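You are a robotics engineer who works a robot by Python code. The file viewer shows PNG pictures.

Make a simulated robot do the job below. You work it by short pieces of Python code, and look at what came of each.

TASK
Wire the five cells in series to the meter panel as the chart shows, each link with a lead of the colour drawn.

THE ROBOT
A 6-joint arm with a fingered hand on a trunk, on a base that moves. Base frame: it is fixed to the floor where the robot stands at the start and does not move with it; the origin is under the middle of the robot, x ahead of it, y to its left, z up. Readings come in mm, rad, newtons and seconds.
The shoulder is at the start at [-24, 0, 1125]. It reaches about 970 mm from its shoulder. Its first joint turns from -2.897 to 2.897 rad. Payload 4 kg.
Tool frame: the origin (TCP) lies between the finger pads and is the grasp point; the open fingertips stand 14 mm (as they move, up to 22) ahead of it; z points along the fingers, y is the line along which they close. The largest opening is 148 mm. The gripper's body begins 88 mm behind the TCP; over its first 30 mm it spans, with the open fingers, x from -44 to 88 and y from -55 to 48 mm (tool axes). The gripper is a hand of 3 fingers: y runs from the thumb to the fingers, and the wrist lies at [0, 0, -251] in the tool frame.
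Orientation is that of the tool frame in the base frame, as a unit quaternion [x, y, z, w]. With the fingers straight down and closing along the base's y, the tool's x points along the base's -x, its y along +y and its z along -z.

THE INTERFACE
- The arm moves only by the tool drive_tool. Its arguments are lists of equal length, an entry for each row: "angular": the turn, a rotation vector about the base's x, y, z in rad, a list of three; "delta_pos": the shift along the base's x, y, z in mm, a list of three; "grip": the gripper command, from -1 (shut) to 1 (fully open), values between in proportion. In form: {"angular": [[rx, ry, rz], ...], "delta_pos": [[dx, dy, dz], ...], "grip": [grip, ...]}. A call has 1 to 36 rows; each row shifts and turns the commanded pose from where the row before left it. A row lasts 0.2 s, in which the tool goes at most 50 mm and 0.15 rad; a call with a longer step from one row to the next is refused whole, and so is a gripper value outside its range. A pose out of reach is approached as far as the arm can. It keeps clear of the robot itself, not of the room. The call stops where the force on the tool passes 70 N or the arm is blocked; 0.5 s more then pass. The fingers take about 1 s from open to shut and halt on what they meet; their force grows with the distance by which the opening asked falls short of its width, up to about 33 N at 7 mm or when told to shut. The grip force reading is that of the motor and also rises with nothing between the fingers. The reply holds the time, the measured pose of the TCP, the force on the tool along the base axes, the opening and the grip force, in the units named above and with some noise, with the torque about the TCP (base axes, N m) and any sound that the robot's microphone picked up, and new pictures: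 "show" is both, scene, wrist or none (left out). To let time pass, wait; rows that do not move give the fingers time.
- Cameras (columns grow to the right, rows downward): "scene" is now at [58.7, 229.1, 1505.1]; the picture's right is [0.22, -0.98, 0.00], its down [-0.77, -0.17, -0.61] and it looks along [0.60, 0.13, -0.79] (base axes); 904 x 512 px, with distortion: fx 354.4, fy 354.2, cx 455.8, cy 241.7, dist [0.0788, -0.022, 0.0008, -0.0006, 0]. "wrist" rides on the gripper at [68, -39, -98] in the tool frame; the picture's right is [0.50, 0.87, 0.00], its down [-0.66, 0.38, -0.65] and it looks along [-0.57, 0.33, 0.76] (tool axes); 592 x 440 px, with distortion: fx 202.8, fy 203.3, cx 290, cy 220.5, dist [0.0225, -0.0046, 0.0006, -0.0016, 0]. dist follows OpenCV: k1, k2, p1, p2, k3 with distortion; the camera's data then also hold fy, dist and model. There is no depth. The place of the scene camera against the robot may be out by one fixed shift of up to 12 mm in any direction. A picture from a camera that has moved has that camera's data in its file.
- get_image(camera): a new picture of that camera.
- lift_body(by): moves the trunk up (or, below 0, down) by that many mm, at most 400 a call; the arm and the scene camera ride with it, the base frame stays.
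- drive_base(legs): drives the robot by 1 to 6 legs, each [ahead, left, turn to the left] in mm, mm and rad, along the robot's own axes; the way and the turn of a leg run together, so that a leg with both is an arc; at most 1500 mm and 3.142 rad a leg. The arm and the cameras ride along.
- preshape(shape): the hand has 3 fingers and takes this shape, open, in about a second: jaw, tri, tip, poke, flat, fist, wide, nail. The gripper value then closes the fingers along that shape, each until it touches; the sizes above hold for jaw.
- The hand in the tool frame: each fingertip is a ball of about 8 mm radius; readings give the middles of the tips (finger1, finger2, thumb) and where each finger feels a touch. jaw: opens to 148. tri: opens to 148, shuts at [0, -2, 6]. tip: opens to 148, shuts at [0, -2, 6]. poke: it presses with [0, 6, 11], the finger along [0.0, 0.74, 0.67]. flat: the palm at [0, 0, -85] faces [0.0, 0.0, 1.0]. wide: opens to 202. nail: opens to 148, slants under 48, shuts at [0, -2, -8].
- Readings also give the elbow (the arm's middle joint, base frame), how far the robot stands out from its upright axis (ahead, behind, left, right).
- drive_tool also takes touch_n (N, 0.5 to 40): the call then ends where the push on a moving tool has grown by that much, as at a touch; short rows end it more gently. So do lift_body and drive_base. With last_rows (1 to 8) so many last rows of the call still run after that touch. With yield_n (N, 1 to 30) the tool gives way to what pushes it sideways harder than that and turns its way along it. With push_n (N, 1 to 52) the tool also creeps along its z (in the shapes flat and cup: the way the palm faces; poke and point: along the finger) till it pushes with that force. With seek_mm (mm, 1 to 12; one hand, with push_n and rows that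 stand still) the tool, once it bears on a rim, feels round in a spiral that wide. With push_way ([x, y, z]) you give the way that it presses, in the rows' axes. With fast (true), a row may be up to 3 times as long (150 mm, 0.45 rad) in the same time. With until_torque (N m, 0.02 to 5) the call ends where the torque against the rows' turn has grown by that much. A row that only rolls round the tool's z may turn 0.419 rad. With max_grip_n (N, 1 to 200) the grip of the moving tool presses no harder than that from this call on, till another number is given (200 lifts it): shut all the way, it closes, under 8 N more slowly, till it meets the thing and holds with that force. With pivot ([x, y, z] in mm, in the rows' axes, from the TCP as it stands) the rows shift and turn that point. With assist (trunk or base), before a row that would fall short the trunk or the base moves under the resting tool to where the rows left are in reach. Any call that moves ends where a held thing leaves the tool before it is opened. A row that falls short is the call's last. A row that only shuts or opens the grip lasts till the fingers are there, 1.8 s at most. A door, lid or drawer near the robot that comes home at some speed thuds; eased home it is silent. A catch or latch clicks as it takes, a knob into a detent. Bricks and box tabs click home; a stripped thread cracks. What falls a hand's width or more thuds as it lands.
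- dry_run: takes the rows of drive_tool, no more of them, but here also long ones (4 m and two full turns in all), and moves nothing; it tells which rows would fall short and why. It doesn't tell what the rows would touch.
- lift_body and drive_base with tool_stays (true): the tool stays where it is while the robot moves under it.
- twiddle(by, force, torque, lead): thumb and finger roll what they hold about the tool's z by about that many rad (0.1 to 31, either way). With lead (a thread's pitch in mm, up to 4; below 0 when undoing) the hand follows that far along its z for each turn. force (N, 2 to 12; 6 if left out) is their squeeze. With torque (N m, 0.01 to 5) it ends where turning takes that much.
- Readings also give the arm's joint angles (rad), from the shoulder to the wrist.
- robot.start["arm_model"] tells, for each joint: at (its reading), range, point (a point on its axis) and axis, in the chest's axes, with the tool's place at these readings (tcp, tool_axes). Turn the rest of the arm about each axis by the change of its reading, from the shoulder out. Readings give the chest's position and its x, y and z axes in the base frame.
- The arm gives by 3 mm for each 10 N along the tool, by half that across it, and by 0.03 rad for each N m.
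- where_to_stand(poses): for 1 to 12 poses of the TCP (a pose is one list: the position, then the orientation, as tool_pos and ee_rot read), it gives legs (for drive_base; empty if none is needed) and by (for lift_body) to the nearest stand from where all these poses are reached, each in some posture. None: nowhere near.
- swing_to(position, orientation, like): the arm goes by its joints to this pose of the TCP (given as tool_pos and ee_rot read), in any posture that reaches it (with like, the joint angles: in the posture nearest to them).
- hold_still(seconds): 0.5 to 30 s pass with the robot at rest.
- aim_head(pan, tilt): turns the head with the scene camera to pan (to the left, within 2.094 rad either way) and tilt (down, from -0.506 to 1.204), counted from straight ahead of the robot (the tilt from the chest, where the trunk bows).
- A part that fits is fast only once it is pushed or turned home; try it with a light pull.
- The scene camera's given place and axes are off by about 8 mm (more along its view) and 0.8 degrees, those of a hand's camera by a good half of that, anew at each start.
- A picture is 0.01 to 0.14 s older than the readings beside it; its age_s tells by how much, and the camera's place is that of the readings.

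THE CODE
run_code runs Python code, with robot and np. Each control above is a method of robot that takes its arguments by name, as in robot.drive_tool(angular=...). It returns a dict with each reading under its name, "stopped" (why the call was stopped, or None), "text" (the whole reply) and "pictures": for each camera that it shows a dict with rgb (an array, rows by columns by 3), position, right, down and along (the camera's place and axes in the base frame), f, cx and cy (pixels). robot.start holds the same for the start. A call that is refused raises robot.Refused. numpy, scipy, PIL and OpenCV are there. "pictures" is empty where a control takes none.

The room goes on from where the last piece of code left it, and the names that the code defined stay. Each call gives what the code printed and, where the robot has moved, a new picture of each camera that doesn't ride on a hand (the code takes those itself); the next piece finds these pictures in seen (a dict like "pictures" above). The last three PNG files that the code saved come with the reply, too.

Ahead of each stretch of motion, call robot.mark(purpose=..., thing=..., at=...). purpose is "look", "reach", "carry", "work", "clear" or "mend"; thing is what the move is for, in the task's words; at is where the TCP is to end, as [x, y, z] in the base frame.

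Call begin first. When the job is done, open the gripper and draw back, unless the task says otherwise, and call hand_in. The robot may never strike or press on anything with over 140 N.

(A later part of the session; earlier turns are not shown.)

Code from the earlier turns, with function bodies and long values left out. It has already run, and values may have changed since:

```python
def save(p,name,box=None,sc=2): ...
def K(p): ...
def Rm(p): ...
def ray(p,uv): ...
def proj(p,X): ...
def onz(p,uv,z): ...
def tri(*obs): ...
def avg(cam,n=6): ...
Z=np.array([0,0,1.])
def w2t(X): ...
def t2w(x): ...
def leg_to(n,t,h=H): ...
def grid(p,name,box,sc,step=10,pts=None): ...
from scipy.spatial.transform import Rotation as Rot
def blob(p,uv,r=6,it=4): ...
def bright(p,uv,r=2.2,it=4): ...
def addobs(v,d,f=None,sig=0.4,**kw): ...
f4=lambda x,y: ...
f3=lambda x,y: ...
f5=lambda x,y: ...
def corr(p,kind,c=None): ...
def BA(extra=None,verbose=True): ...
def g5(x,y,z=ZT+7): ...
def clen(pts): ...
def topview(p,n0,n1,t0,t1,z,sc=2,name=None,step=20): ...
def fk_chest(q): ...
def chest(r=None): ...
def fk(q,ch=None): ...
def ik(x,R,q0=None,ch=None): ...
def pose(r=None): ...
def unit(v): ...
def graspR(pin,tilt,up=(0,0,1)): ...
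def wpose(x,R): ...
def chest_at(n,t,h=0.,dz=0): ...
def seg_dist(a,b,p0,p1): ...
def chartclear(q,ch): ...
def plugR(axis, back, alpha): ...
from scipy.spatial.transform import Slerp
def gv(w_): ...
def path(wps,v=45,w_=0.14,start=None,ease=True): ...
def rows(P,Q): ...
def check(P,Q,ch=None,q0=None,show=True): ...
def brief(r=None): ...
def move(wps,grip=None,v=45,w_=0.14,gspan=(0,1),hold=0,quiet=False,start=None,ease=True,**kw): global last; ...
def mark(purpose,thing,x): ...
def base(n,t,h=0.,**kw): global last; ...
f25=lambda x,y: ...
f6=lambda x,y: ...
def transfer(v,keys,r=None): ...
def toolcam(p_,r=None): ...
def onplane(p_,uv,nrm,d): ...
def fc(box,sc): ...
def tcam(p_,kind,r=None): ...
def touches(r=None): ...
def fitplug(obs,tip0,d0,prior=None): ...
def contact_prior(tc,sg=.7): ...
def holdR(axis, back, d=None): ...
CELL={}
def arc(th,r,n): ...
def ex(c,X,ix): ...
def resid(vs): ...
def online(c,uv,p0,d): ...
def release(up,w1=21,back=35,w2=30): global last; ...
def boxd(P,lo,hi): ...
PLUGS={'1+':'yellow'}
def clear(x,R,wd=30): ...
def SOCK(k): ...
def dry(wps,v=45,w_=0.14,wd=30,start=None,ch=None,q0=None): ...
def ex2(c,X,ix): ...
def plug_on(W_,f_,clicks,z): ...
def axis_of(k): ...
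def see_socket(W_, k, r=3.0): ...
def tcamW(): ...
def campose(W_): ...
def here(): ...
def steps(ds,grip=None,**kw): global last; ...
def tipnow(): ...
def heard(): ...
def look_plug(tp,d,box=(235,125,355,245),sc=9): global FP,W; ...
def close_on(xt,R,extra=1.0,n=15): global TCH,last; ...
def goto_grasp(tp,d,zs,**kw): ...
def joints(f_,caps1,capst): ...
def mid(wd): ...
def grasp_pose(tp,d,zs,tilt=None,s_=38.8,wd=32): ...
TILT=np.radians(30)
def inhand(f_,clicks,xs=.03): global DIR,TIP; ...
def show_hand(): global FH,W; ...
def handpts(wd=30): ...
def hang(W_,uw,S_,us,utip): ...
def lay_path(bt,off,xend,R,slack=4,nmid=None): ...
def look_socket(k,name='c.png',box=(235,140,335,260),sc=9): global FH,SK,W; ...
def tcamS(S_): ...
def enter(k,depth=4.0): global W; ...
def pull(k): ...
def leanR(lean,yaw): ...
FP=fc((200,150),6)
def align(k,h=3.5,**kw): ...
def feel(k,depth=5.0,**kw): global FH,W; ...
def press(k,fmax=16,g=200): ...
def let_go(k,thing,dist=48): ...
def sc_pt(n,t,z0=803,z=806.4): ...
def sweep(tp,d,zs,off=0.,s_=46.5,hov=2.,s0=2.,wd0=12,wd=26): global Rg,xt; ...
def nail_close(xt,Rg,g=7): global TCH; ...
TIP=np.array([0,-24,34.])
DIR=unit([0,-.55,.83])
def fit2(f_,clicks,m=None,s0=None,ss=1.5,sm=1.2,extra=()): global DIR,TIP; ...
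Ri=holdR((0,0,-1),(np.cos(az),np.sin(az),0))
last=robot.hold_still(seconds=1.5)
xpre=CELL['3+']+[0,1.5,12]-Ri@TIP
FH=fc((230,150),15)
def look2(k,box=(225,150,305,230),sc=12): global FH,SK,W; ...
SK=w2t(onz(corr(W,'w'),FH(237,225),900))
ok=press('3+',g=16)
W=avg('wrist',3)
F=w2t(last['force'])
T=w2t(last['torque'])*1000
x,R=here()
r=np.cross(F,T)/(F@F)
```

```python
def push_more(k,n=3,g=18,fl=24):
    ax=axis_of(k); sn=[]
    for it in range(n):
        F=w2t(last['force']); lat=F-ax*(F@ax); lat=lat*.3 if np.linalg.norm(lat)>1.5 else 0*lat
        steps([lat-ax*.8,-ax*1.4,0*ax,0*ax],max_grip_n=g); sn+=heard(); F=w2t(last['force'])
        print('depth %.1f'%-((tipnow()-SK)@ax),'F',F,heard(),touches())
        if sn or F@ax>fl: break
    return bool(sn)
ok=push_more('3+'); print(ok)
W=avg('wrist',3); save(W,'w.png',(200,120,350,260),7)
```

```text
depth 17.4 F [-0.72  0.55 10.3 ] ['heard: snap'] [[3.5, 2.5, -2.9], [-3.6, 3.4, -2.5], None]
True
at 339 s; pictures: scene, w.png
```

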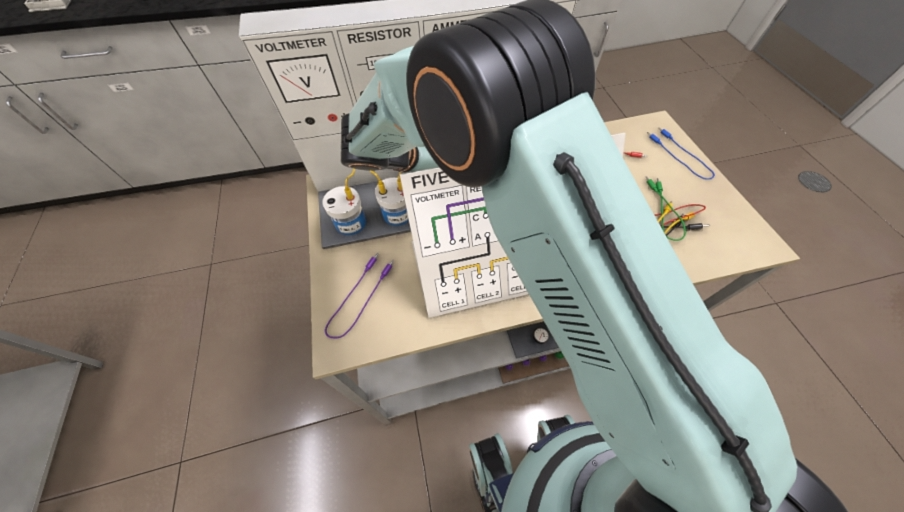

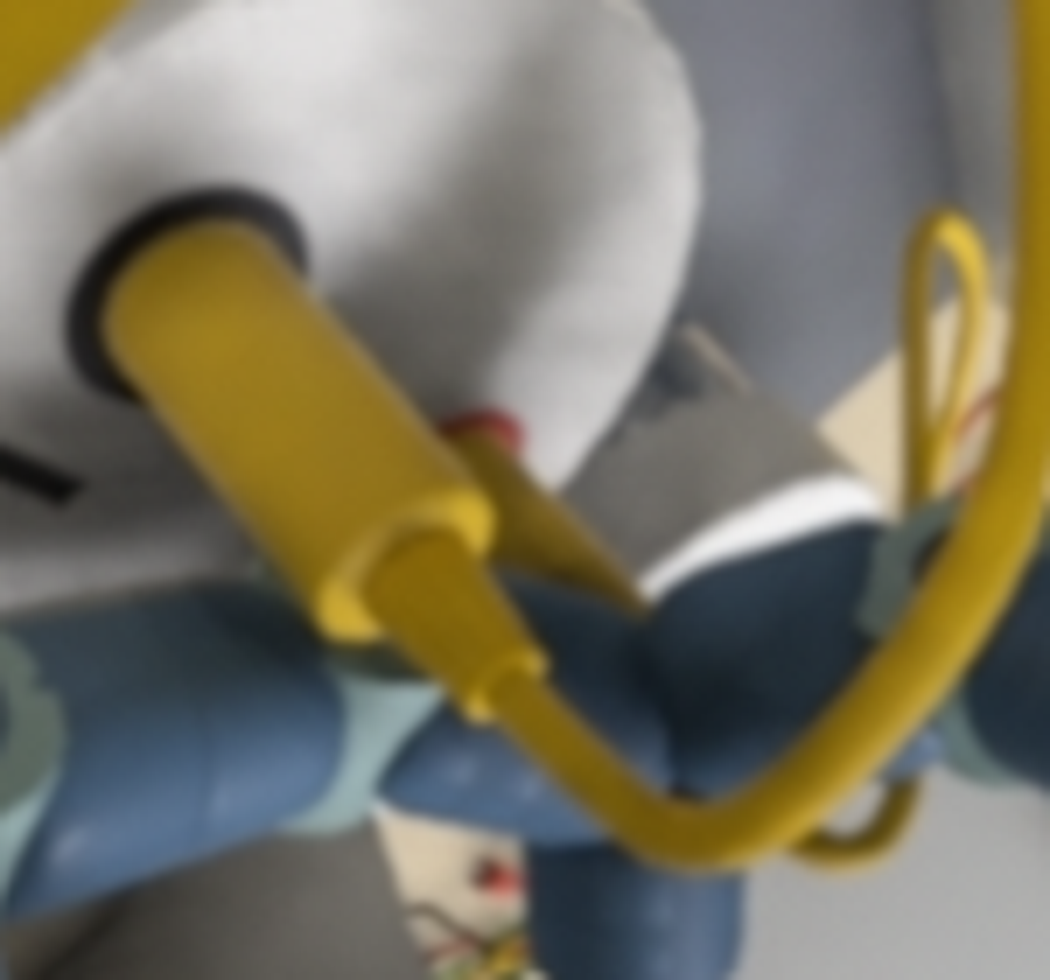

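```python
print(pull('3+')); PLUGS['3+']='yellow'
def let_go(k,thing,dist=48,wd=18,bk=1.):
    x,R=pose(); ax=axis_of(k); dv=unit(ax-bk*R[:,2]); x1=x+dv*dist; mark('clear',thing,x1)
    steps([0*ax,0*ax],grip=[gv(wd*.7),gv(wd)]); return [(x+dv*18,R),(x1,R)]
w0=let_go('3+','yellow lead in cell 3 plus',50,bk=.6)
Rl=leanR(-2,35); x,R=pose(); Rh=Slerp([0,1],Rot.from_matrix([R,Rl]))([.5]).as_matrix()
wp=w0+[((770,200,1010),Rh[0]),((765,125,985),Rl)]
o=dry(wp,wd=26)
```

```text
pull 2.4 N, moved 2.5 []
True
rows 22 ikerr 0.0 maxdq 0.33 chart fore/hand 69 50 q min [-0.42, 0.38, 1.34, -1.07, 0.43, -1.8] max [0.13, 0.76, 1.81, 0.06, 1.04, 2.17] end [0.13, 0.62, 1.34, 0.03, 1.02, -1.8]
{'panel': (62, 2, 0), 'chart': (-19, 15, 12), 'table': (104, 11, 0), 'lids': (4, 11, 0), 'plugs': (2, 11, 0)}
every row is in reach
at 343 s; pictures: scene
```

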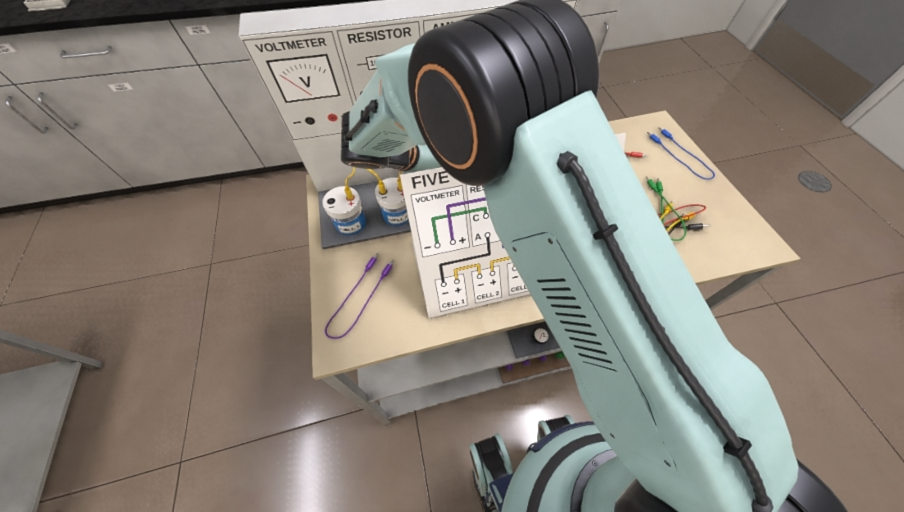

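```python
Ra=leanR(-6,-75); Rb=leanR(0,-10); Rl=leanR(-2,30)
wp=w0+[((783,250,1020),Ra),((785,175,1015),Rb),((772,120,985),Rl)]
o=dry(wp,wd=26)
```

```text
rows 23 ikerr 0.0 maxdq 0.27 chart fore/hand 69 50 q min [-0.42, 0.51, 1.18, -1.05, 0.83, -1.72] max [0.14, 0.76, 1.55, 0.03, 1.17, 2.17] end [0.14, 0.64, 1.3, 0.03, 1.04, -1.72]
{'panel': (36, 7, 18), 'chart': (18, 19, 0), 'table': (104, 11, 0), 'lids': (4, 11, 0), 'plugs': (2, 11, 0)}
every row is in reach
at 343 s; pictures: scene
```

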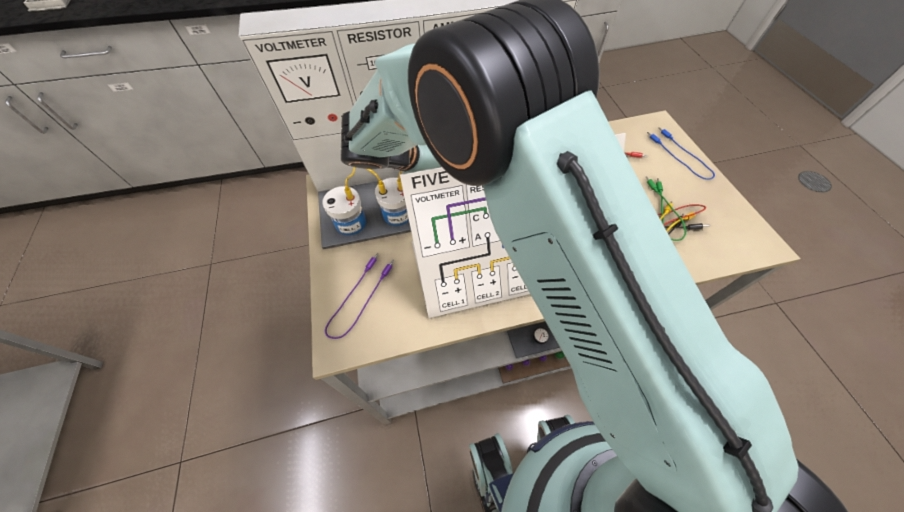

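```python
mark('reach','yellow lead, second plug',(775,85,910))
move(wp,grip=gv(26),gspan=(.3,.8))
W=avg('wrist',5); save(W,'w.png',None,2); topview(corr(W,'w'),700,890,-10,300,906.4,3.5,'t.png')
```

```text
t=347.5 x [772.09 118.94 986.4 ] z [0.032, 0.002, -0.999] y [0.002, 1.0, 0.002] F [ 0.43 -0.26 -0.8 ] w 24.9 gf 0.1 tips [[17.5, 10.2, -8.2], [-18.1, 10.3, -8.0], [-0.2, -20.5, -8.6]] stop None
  | joints allow a turn about the tool's z of: [4.712, -1.222]
  | stops so far: 1
at 348 s; pictures: scene, w.png, t.png
```

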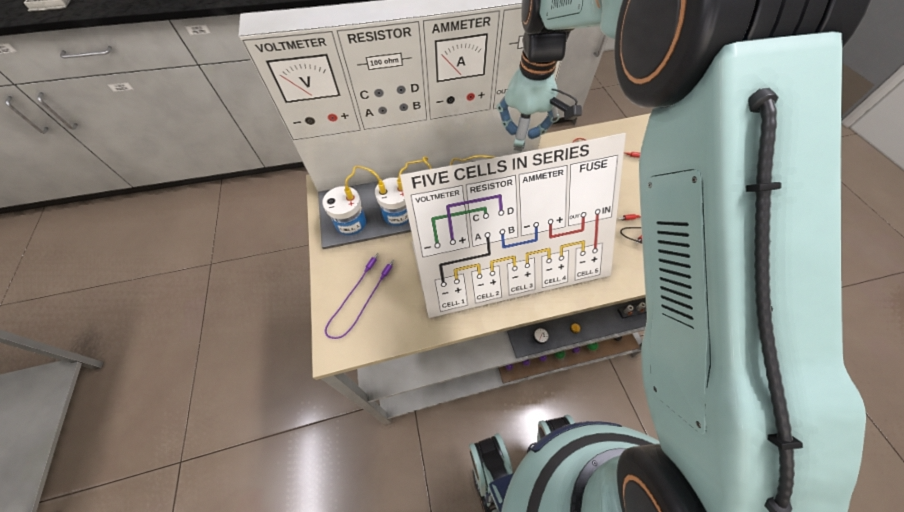

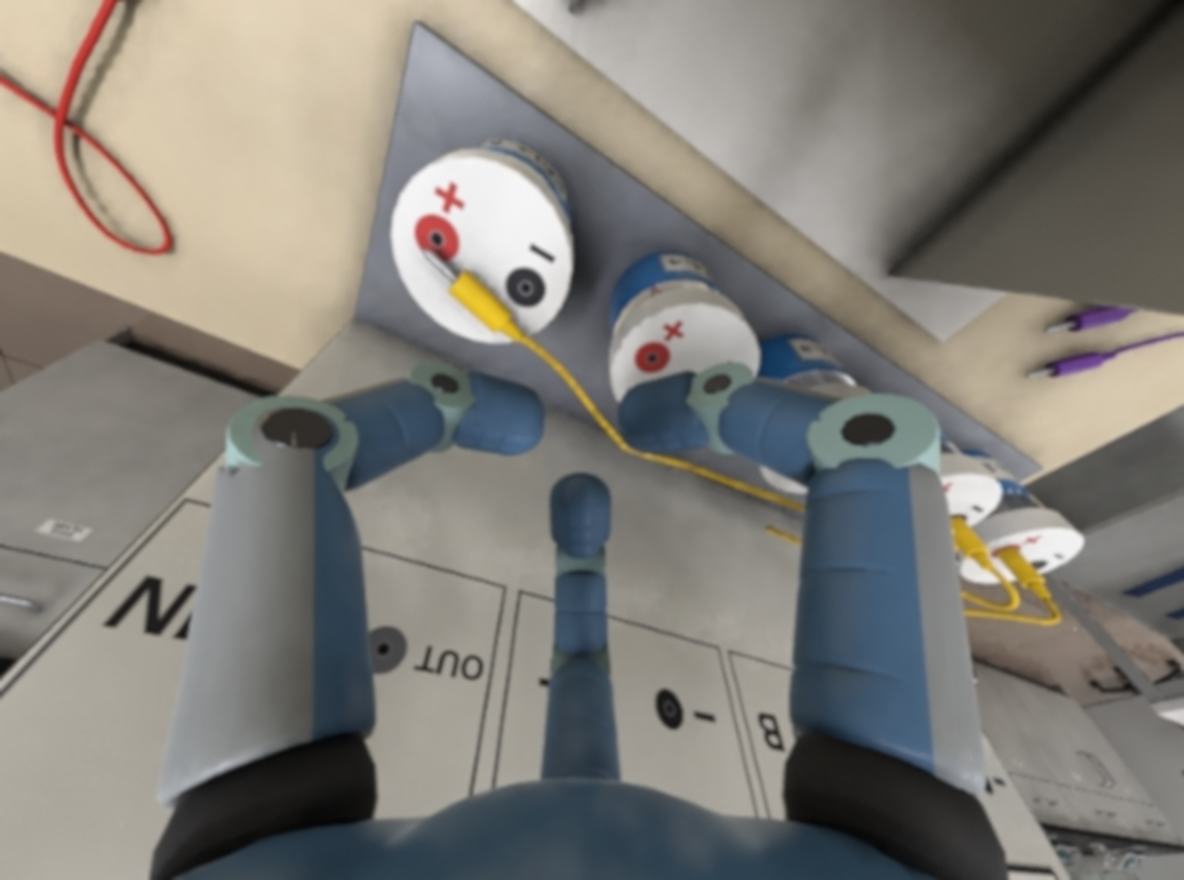

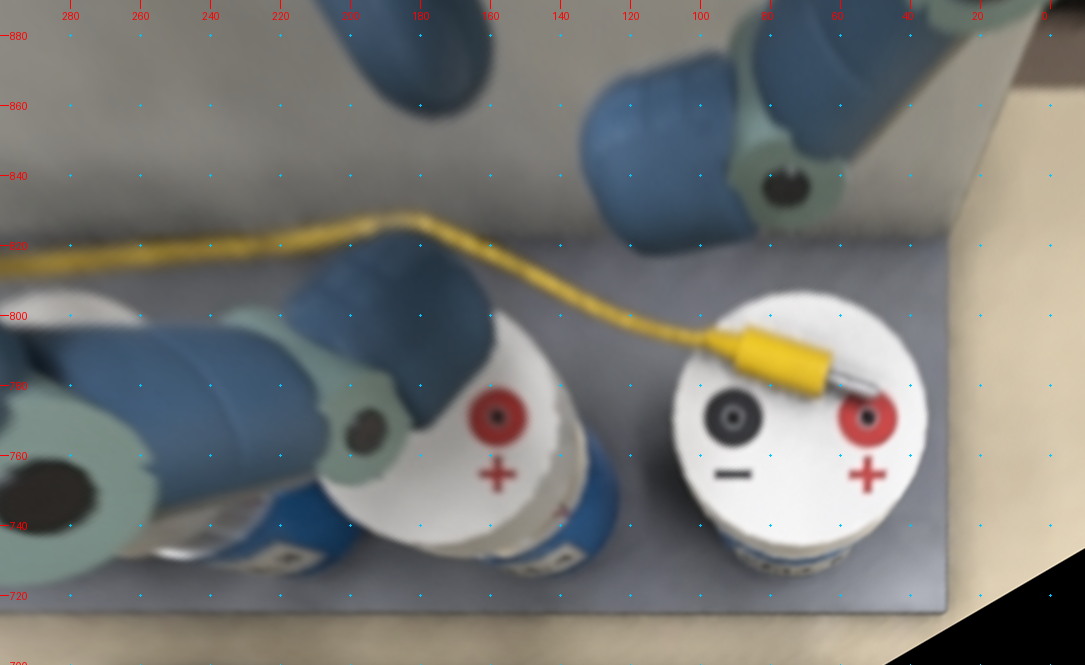

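```python
a=np.array([778.3,49,906.4]); b=np.array([791.2,88.8,906.4]); d=unit(a-b); tp=(a+b+42*d)/2
xt,Rg=grasp_pose(tp,d,900,s_=45.5,wd=26); print(xt,clear(xt,Rg,26))
x,R=here(); Rh=Slerp([0,1],Rot.from_matrix([R,Rg]))([.75]).as_matrix()
wp=[(xt+[-5,0,36],Rh[0]),(xt+[0,0,8],Rg)]; o=dry(wp,v=22,wd=26)
```

```text
[788.19  79.51 906.39] {'panel': (17, 20), 'chart': (51, 15), 'table': (101, 0), 'lids': (0, 0), 'plugs': (103, 4)}
rows 6 ikerr 0.0 maxdq 0.15 chart fore/hand 143 107 q min [0.01, 0.64, 1.01, -0.52, 1.05, -1.72] max [0.14, 0.95, 1.29, 0.03, 1.27, -1.05] end [0.01, 0.95, 1.01, -0.52, 1.27, -1.05]
{'panel': (17, 20, 6), 'chart': (22, 15, 0), 'table': (109, 0, 6), 'lids': (8, 0, 6), 'plugs': (107, 4, 6)}
every row is in reach
at 348 s; pictures: scene
```

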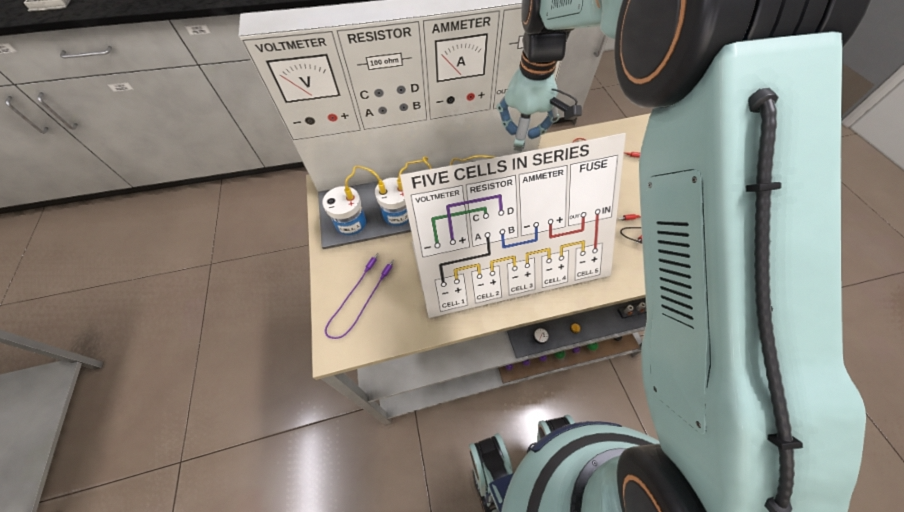

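```python
move(wp,v=22,hold=1); look_plug(tp,d,(225,125,345,245))
```

```text
t=349.1 x [785.27  80.68 913.4 ] z [-0.151, -0.475, -0.867] y [0.273, 0.823, -0.498] F [-0.25  0.74  0.3 ] w 24.9 gf 0.0 tips [[17.5, 10.2, -8.2], [-18.1, 10.3, -8.0], [-0.2, -20.5, -8.6]] stop None
  | joints allow a turn about the tool's z of: [4.014, -1.92]
  | stops so far: 1
pred {'tip': [287.0, 523.0], 'front': [446.0, 660.0], 'back': [727.0, 900.0], 'rel': [835.0, 994.0]}
at 349 s; pictures: scene, c.png
```

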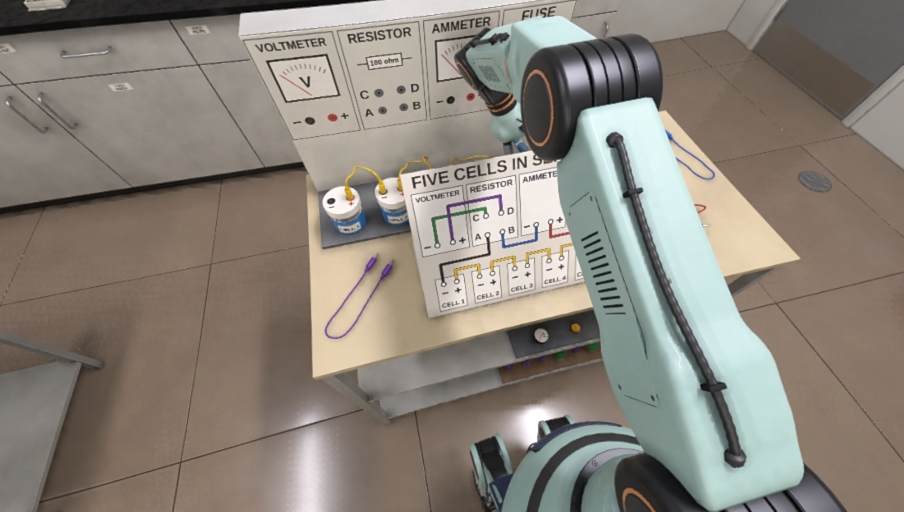

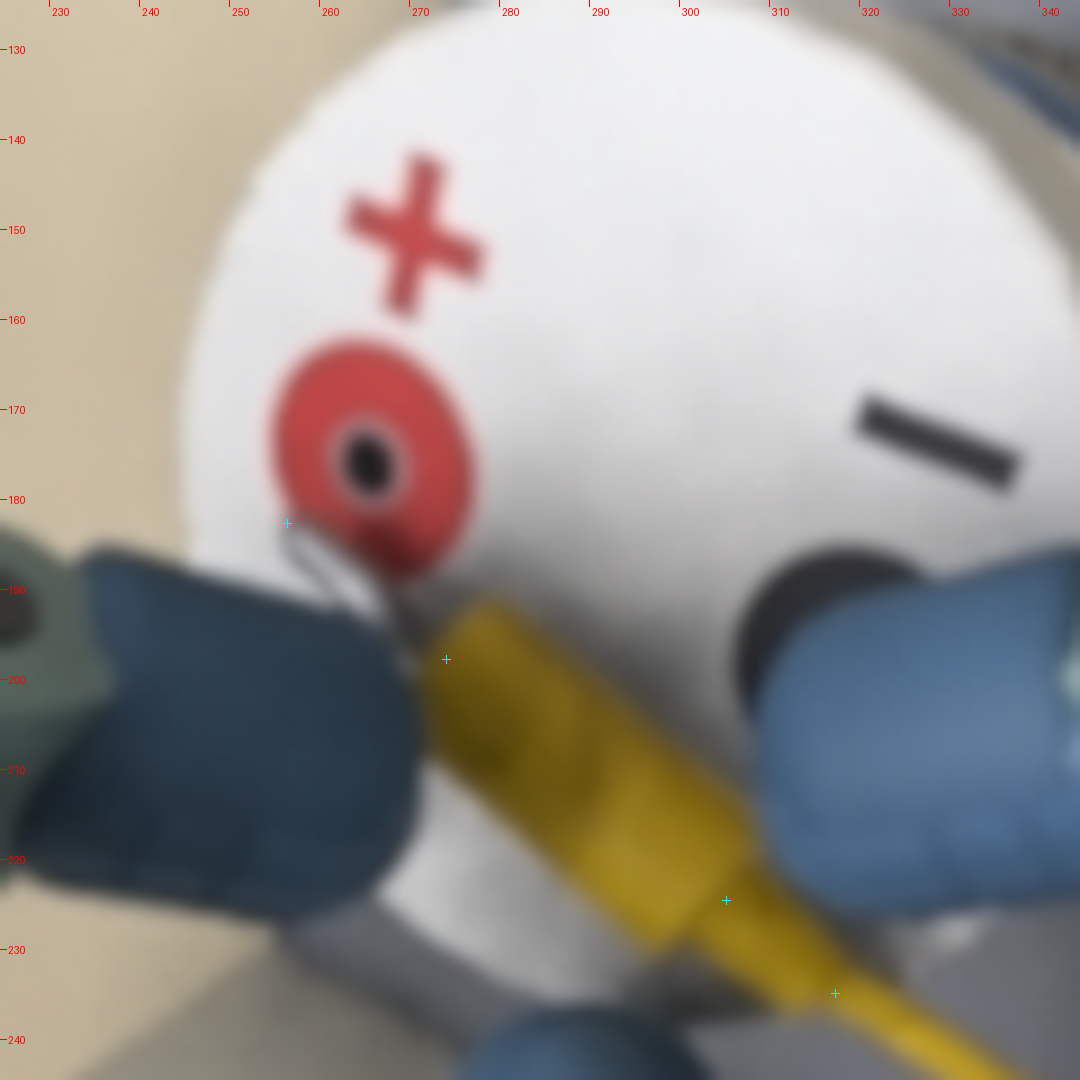

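```python
tp,d=plug_on(W,FP,{'tip':(287,523),'front':(443,655),'back':(717,895),'rel':(828,988)},900)
xt,_=grasp_pose(tp,d,900,s_=45.5,wd=26)
nail_close(xt,Rg)
mark('carry','yellow lead, second plug to cell 4 minus',CELL['4-']+[0,0,55])
steps([np.array([-1,1,6.]),np.array([-3,5,12.]),np.array([-4,8,14.]),0*Z],max_grip_n=9); brief()
show_hand()
```

```text
plug tip [778.07  48.5  906.4 ] dir [-0.31 -0.95 -0.  ] scale 0.99
down [-1.15  0.99  0.15] [-0.7   0.77  2.2 ] [[18.7, 15.4, -0.8], None, None]
closed [[10.0, 6.3, -11.1], [-11.0, 5.9, -10.9], [0.3, -13.4, -11.8]] [[3.4, 5.0, -4.2], [-3.4, 5.7, -4.6], [0.1, -6.6, -5.1]] 7.1 [-0.12  0.77  7.3 ]
t=353.4 x [782.29  98.73 934.5 ] z [-0.157, -0.472, -0.867] y [0.267, 0.825, -0.498] F [-0.28 -0.65  0.3 ] w 6.8 gf 8.9 tips [[9.6, 4.7, -10.2], [-8.4, 4.4, -8.5], [0.2, -7.9, -11.2]] stop None
  | touch: [[3.4, 3.6, -3.9], [-2.7, 3.6, -3.8], [-1.1, -1.4, -5.3]]
  | joints allow a turn about the tool's z of: [4.014, -1.92]
  | stops so far: 1
at 353 s; pictures: scene, c.png
```

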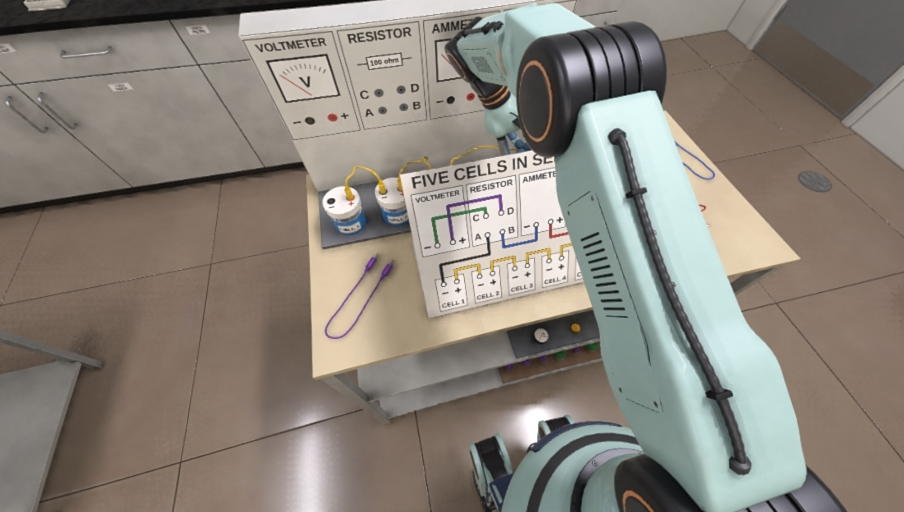

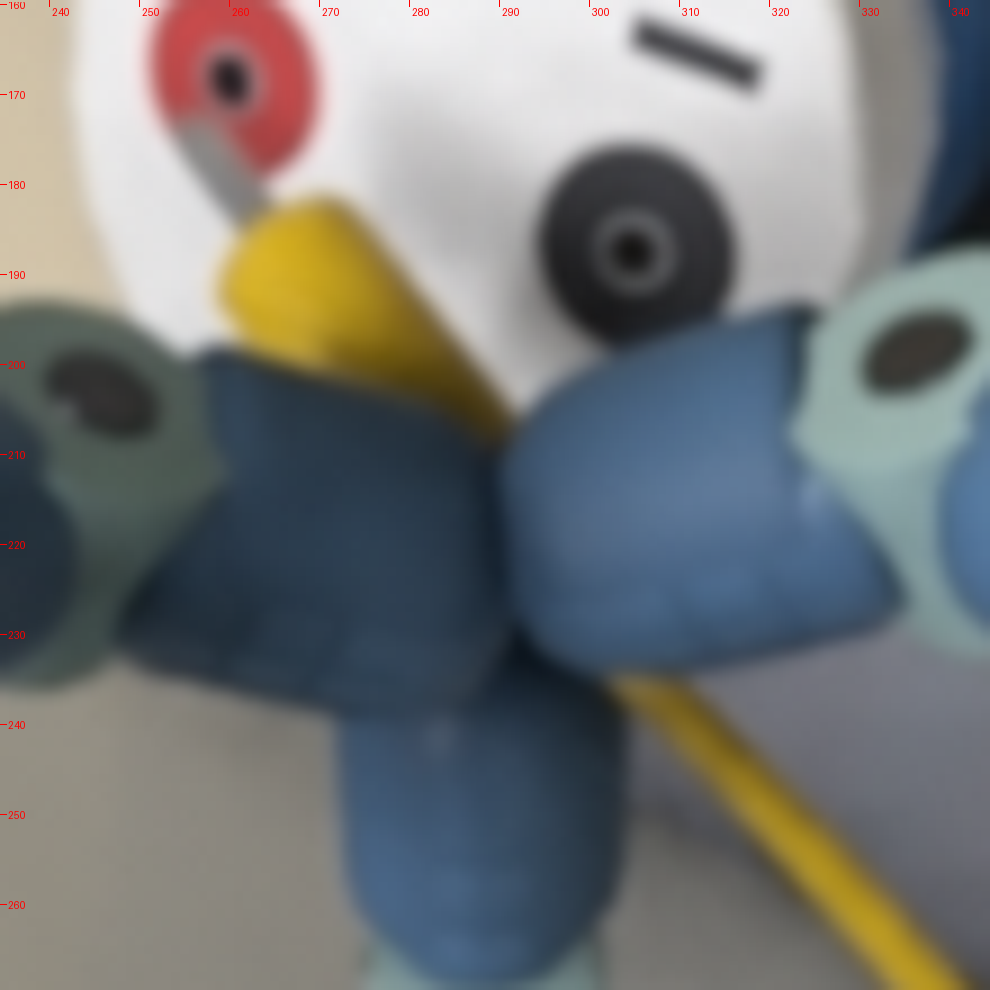

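```python
fit2(FH,{'tip':(185,122),'front':(285,262)},s0=47.5,ss=.8)
def plan_cell(k,az,mids,h=12):
    global Ri,xpre
    x0,R0=here(); Ri=holdR((0,0,-1),(np.cos(np.radians(az)),np.sin(np.radians(az)),0)); xpre=CELL[k]+[0,1.5,h]-Ri@TIP
    Rh=Slerp([0,1],Rot.from_matrix([R0,Ri]))([m_[1] for m_ in mids]).as_matrix()
    wp=[(np.array(m_[0],float),R_) for m_,R_ in zip(mids,Rh)]+[(xpre+[0,0,14],Ri),(xpre,Ri)]
    dry(wp,v=30,wd=6); P,Q=path(wp,30); print('tip z',np.round((P+Q.apply(TIP))[:,2]),'seated',clear(xpre-[0,0,h+17],Ri,5)); return wp
wp=plan_cell('4-',-90,[((785,135,965),.35),((782,180,975),.8)])
```

```text
tip [ -1.66 -26.51  32.67] dir [-0.026, -0.632, 0.775] alpha 39.2 res [-0.2  0.3  0.4 -0.7 -0.  -0.5 -0.2 -0.1 -0.2] sd [0.7  0.37 1.06]
s 47.4
rows 11 ikerr 0.0 maxdq 0.14 chart fore/hand 136 111 q min [-0.02, 0.74, 1.04, -0.51, 1.18, -2.12] max [0.26, 0.9, 1.22, 0.73, 1.3, -1.03] end [0.26, 0.82, 1.22, 0.73, 1.27, -2.12]
{'panel': (22, 20, 0), 'chart': (21, 15, 8), 'table': (131, 5, 0), 'lids': (31, 5, 0), 'plugs': (63, 0, 11)}
every row is in reach
tip z [919. 922. 929. 934. 935. 935. 935. 935. 934. 931. 923. 912.] seated {'panel': (60, 7), 'chart': (50, 15), 'table': (109, 11), 'lids': (9, 11), 'plugs': (56, 0)}
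at 353 s; pictures: scene
```

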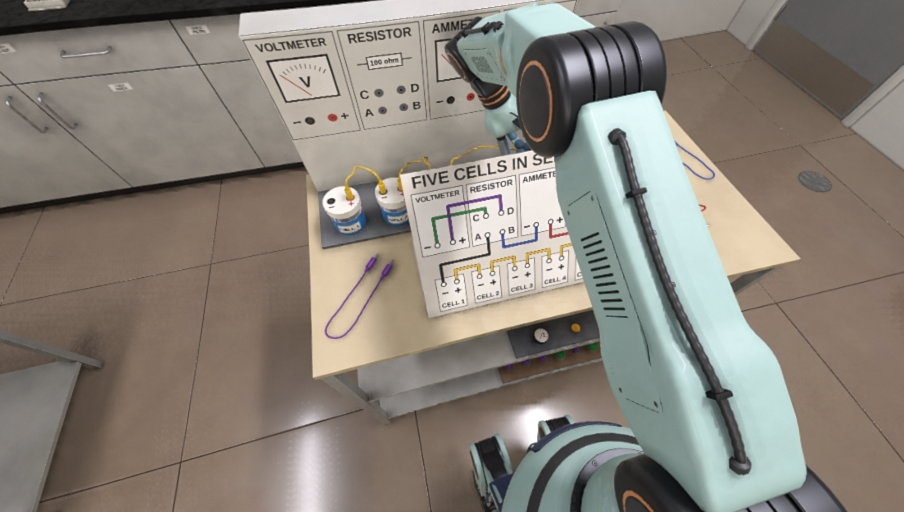

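```python
wp[-1]=(xpre-[0,0,4],Ri); move(wp,v=30,hold=1)
def look3(k,box=(225,145,310,230),sc=12):
    global SK
    W_=avg('wrist',4); SK=see_socket(W_,k); print('socket',SK,'off',SK-SOCK(k),touches()); look2(k,box,sc)
look3('4-')
```

```text
t=356.0 x [774.44 202.16 949.6 ] z [0.003, 0.631, -0.776] y [0.044, 0.775, 0.631] F [ 0.48 -0.17 -0.4 ] w 4.3 gf 8.8 tips [[8.5, 3.9, -8.7], [-8.4, 4.4, -8.5], [-0.3, -6.0, -11.3]] stop None
  | touch: [[3.7, 3.7, -4.0], [-3.5, 3.7, -4.1], [-0.4, -0.7, -6.1]]
  | joints allow a turn about the tool's z of: [5.061, -0.873]
  | stops so far: 1
socket [774.  201.9 900. ] off [-0.2  1.2  0. ] [[3.7, 3.7, -4.0], [-3.5, 3.7, -4.1], [-0.4, -0.7, -6.1]]
pred [[366.0, 344.0], [504.0, 523.0], [771.0, 868.0], [884.0, 1014.0]] sock [[310.0, 282.0]] tip-SK [-1.34 -1.11  7.55]
at 357 s; pictures: scene, c.png
```

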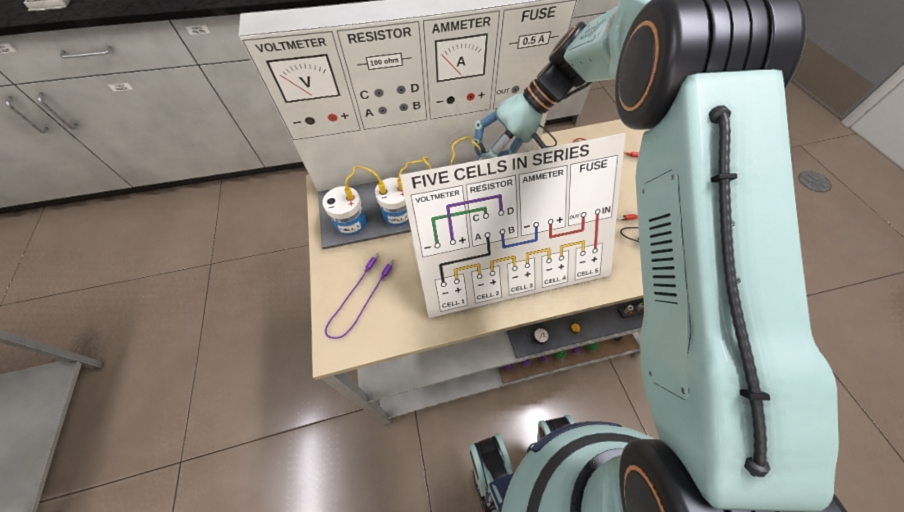

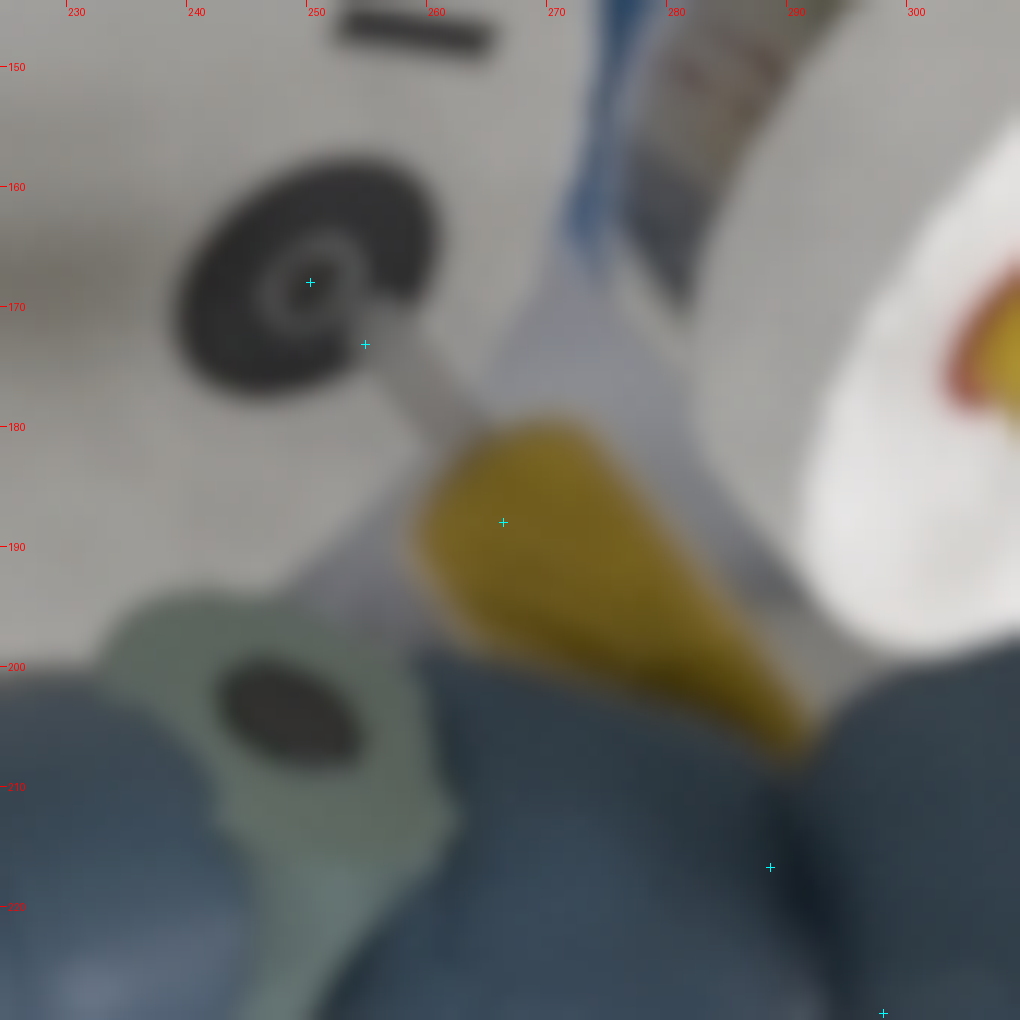

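```python
fit2(FH,{'tip':(358,310),'front':(507,502)},s0=48,ss=.8); x,R=here(); print(R@DIR)
mark('work','yellow plug into cell 4 minus',SK-[0,0,15]-R@TIP)
feel('4-')
```

```text
tip [  0.51 -27.74  31.89] dir [0.011, -0.662, 0.749] alpha 41.5 res [ 0.2  0.1 -0.4 -0.4  0.  -0.1  0.2  0.1 -0.3] sd [0.71 0.36 1.11]
s 47.8
[-0.04 -0.04 -1.  ]
lat [3.59 2.54 0.  ] h 7.5
tip-socket [0.7  1.25 1.52] F [-0.07 -0.31 -0.1 ] touch [[2.7, 3.1, -4.0], [-2.9, 4.0, -4.7], [-0.3, -0.5, -4.9]]
at 359 s; pictures: scene, c.png
```

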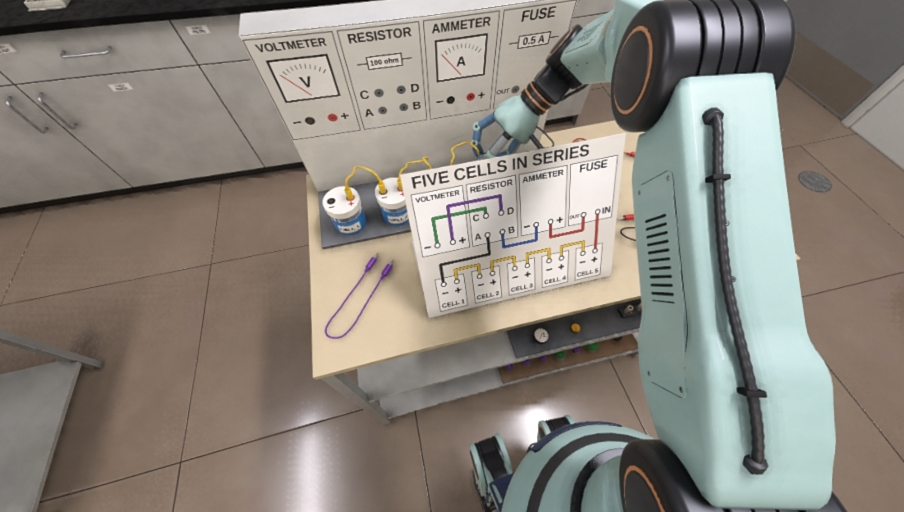

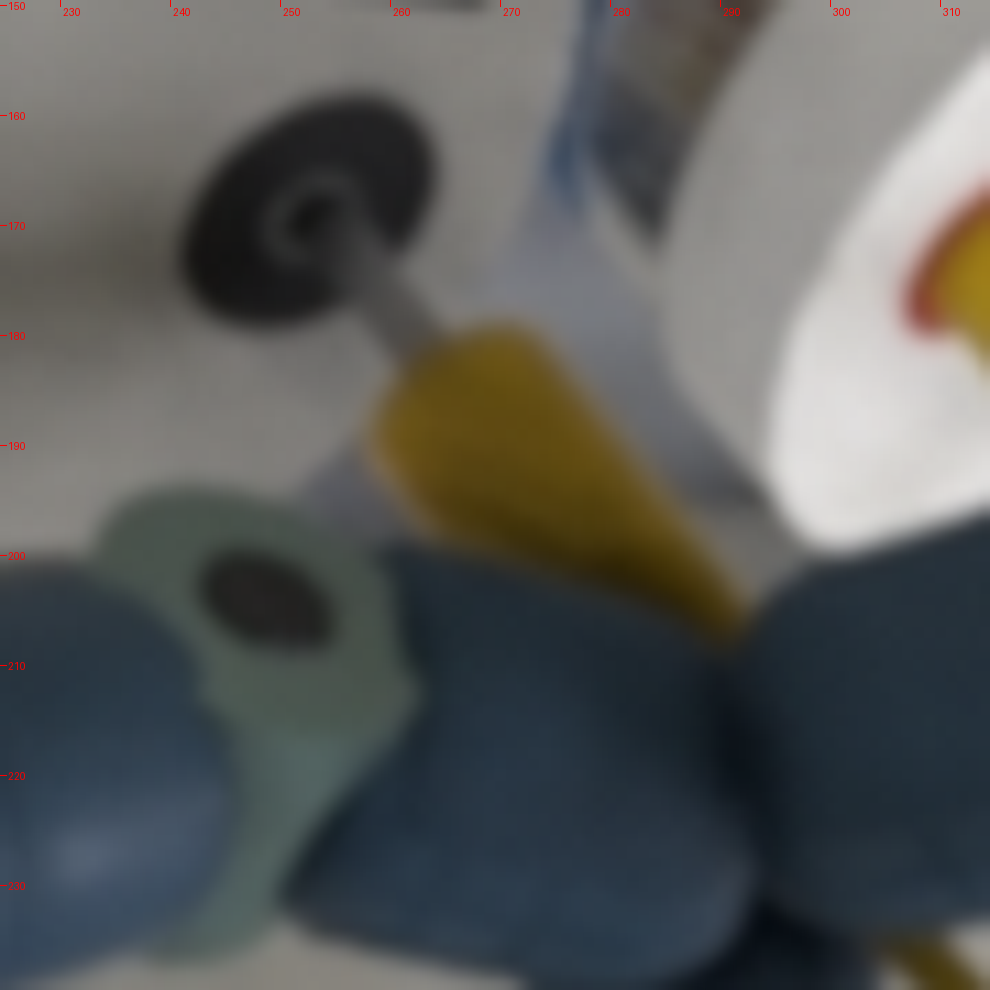

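```python
c=corr(W,'w'); s1=see_socket(W,'4-'); p1=w2t(onz(c,FH(332,228),900)); x,R=campose(W); print(s1,p1,p1-s1,x+R@TIP-s1, (proj(tcamW(),TIP)+.5-(225,150))*11,(proj(c,t2w(s1))+.5-(225,150))*11)
SK=s1; feel('4-',depth=4)
```

```text
[774.8 202.9 900. ] [775.65 204.72 900.  ] [0.85 1.82 0.  ] [-0.1   0.25  1.52] [[329.03 229.87]] [[313.13 215.63]]
lat [ 0.1  -0.25  0.  ] h 1.5
tip-socket [-0.77  1.04 -2.47] F [-0.57 -0.36 -0.1 ] touch [[2.9, 2.8, -4.0], [-2.8, 3.8, -4.1], [-0.3, -1.2, -5.3]]
at 361 s; pictures: scene, c.png
```

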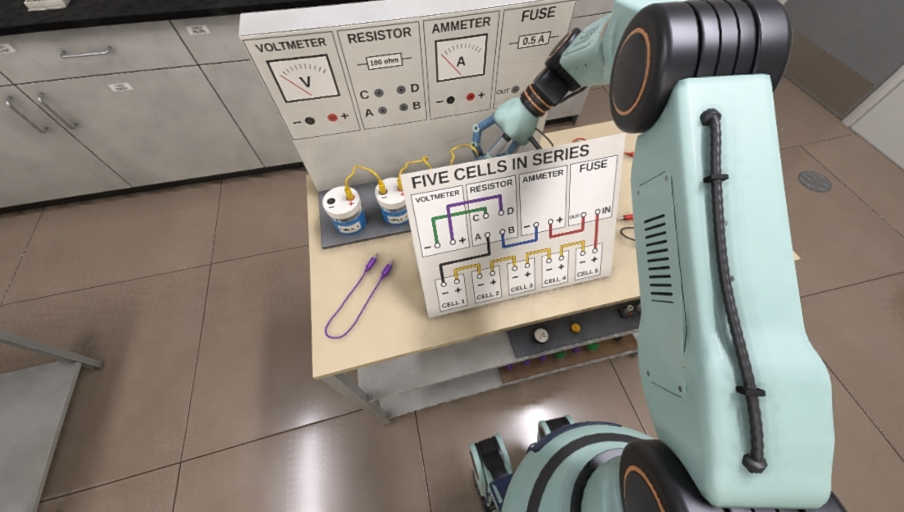

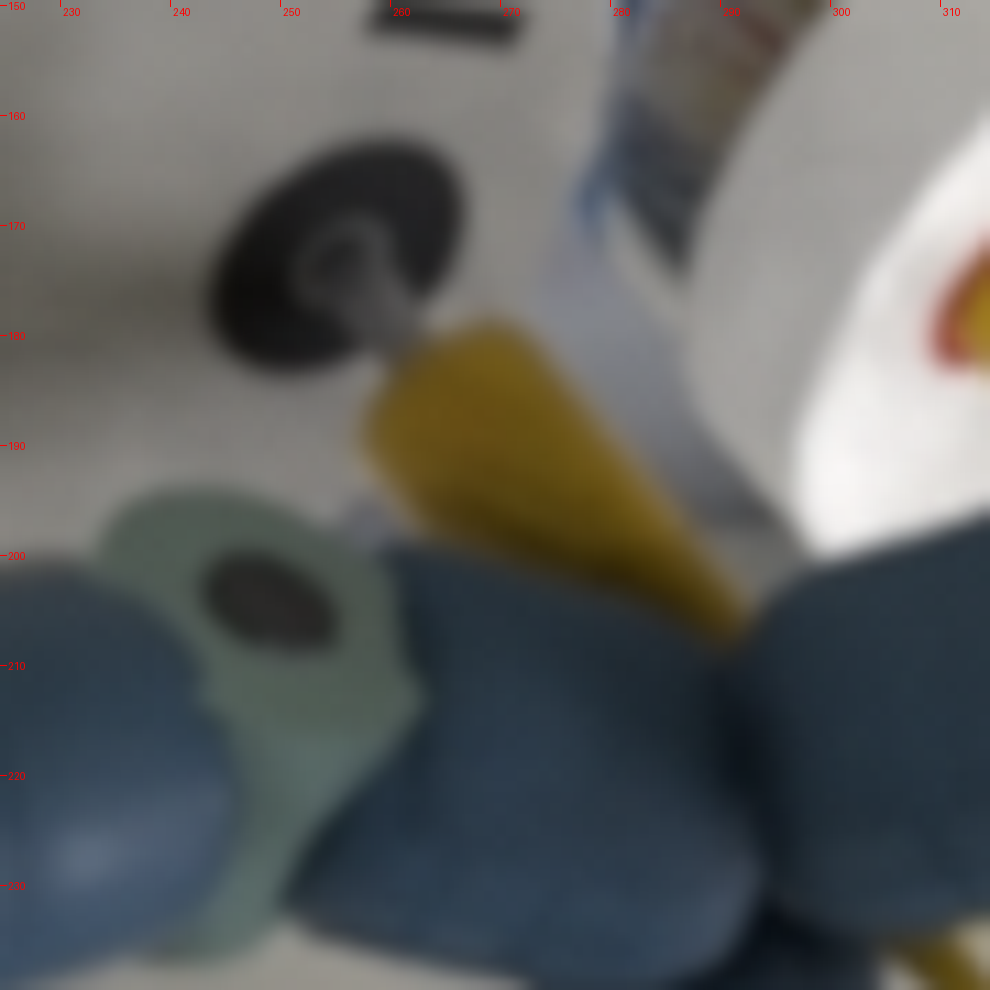

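```python
def seat(k,g=16):
    ax=axis_of(k); dep=-((tipnow()-SK)@ax); todo=15.5-dep+3; n=int(np.ceil(todo/2.2))
    steps([-ax*todo/n]*n+[0*ax]*2,touch_n=20,max_grip_n=g); ok=bool(heard())
    print('depth %.1f'%-((tipnow()-SK)@ax),'F',w2t(last['force']),last['stopped'] and 'touch',heard(),touches())
    if not ok and any(touches()[:2]): ok=push_more(k,4,g+2)
    return ok
ok=seat('4-'); print(ok)
W=avg('wrist',3); save(W,'w.png',(200,120,350,260),6)
if ok: print(pull('4-')); PLUGS['4-']='yellow'
```

```text
depth 10.9 F [-3.13 -1.5  18.  ] None [] [[3.2, 4.0, -3.3], None, None]
depth 17.1 F [-0.77 -0.7  11.9 ] ['heard: snap'] [[3.2, 3.9, -2.6], None, None]
True
pull 2.7 N, moved 4.0 []
True
at 366 s; pictures: scene, w.png
```

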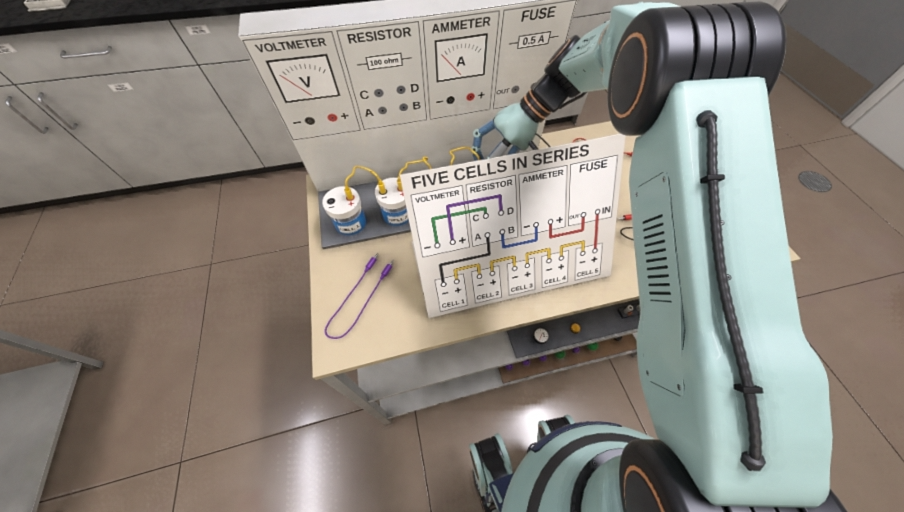

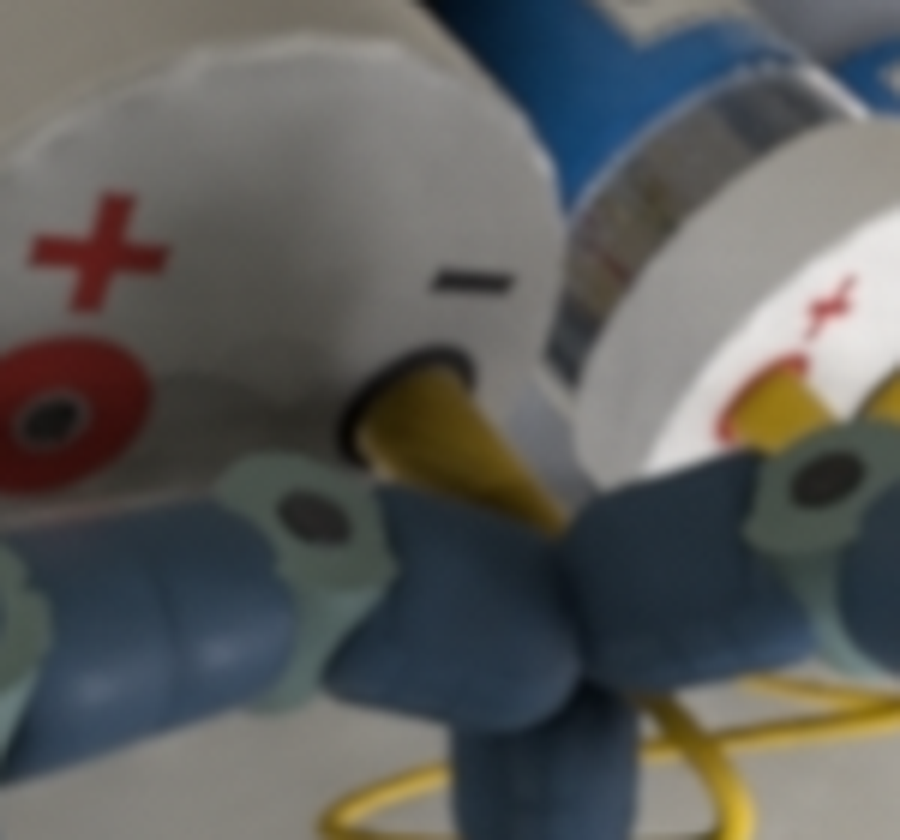

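```python
w0=let_go('4-','yellow lead in cell 4 minus',55,wd=22,bk=2)
d=unit([1,-.03,0]); Rg=graspR(d,TILT)
wp=w0+[((785,110,1020),leanR(0,-5)),((775,-20,1020),leanR(0,-95)),((745,-140,980),leanR(-8,-175)),((735,-205,900),Rg)]
o=dry(wp,wd=80)
P,Q=path(wp); print([clear(x_,R_,22 if i<12 else 80)['chart'][0] for i,(x_,R_) in enumerate(zip(P,Q.as_matrix()))])
print([clear(x_,R_,22 if i<12 else 80)['panel'][0] for i,(x_,R_) in enumerate(zip(P,Q.as_matrix()))])
```

```text
rows 39 ikerr 0.0 maxdq 0.17 chart fore/hand 117 111 q min [0.16, 0.66, 0.99, 0.02, 0.56, -2.14] max [0.73, 0.86, 1.39, 0.83, 1.32, 1.81] end [0.73, 0.82, 1.39, 0.83, 0.56, 1.81]
{'panel': (17, 7, 8), 'chart': (10, 15, 3), 'table': (87, 0, 39), 'lids': (-9, 11, 0), 'plugs': (23, 10, 0)}
every row is in reach
[49, 42, 21, 10, 15, 27, 38, 47, 53, 54, 56, 59, 43, 39, 36, 34, 33, 34, 36, 40, 44, 48, 53, 59, 65, 71, 78, 87, 97, 101, 106, 112, 118, 123, 124, 126, 129, 133, 139, 141]
[53, 52, 52, 50, 48, 45, 42, 39, 37, 38, 40, 44, 32, 40, 52, 60, 53, 46, 40, 35, 33, 38, 54, 59, 56, 60, 70, 84, 101, 120, 129, 135, 143, 153, 164, 177, 191, 205, 219, 225]
at 367 s; pictures: scene
```

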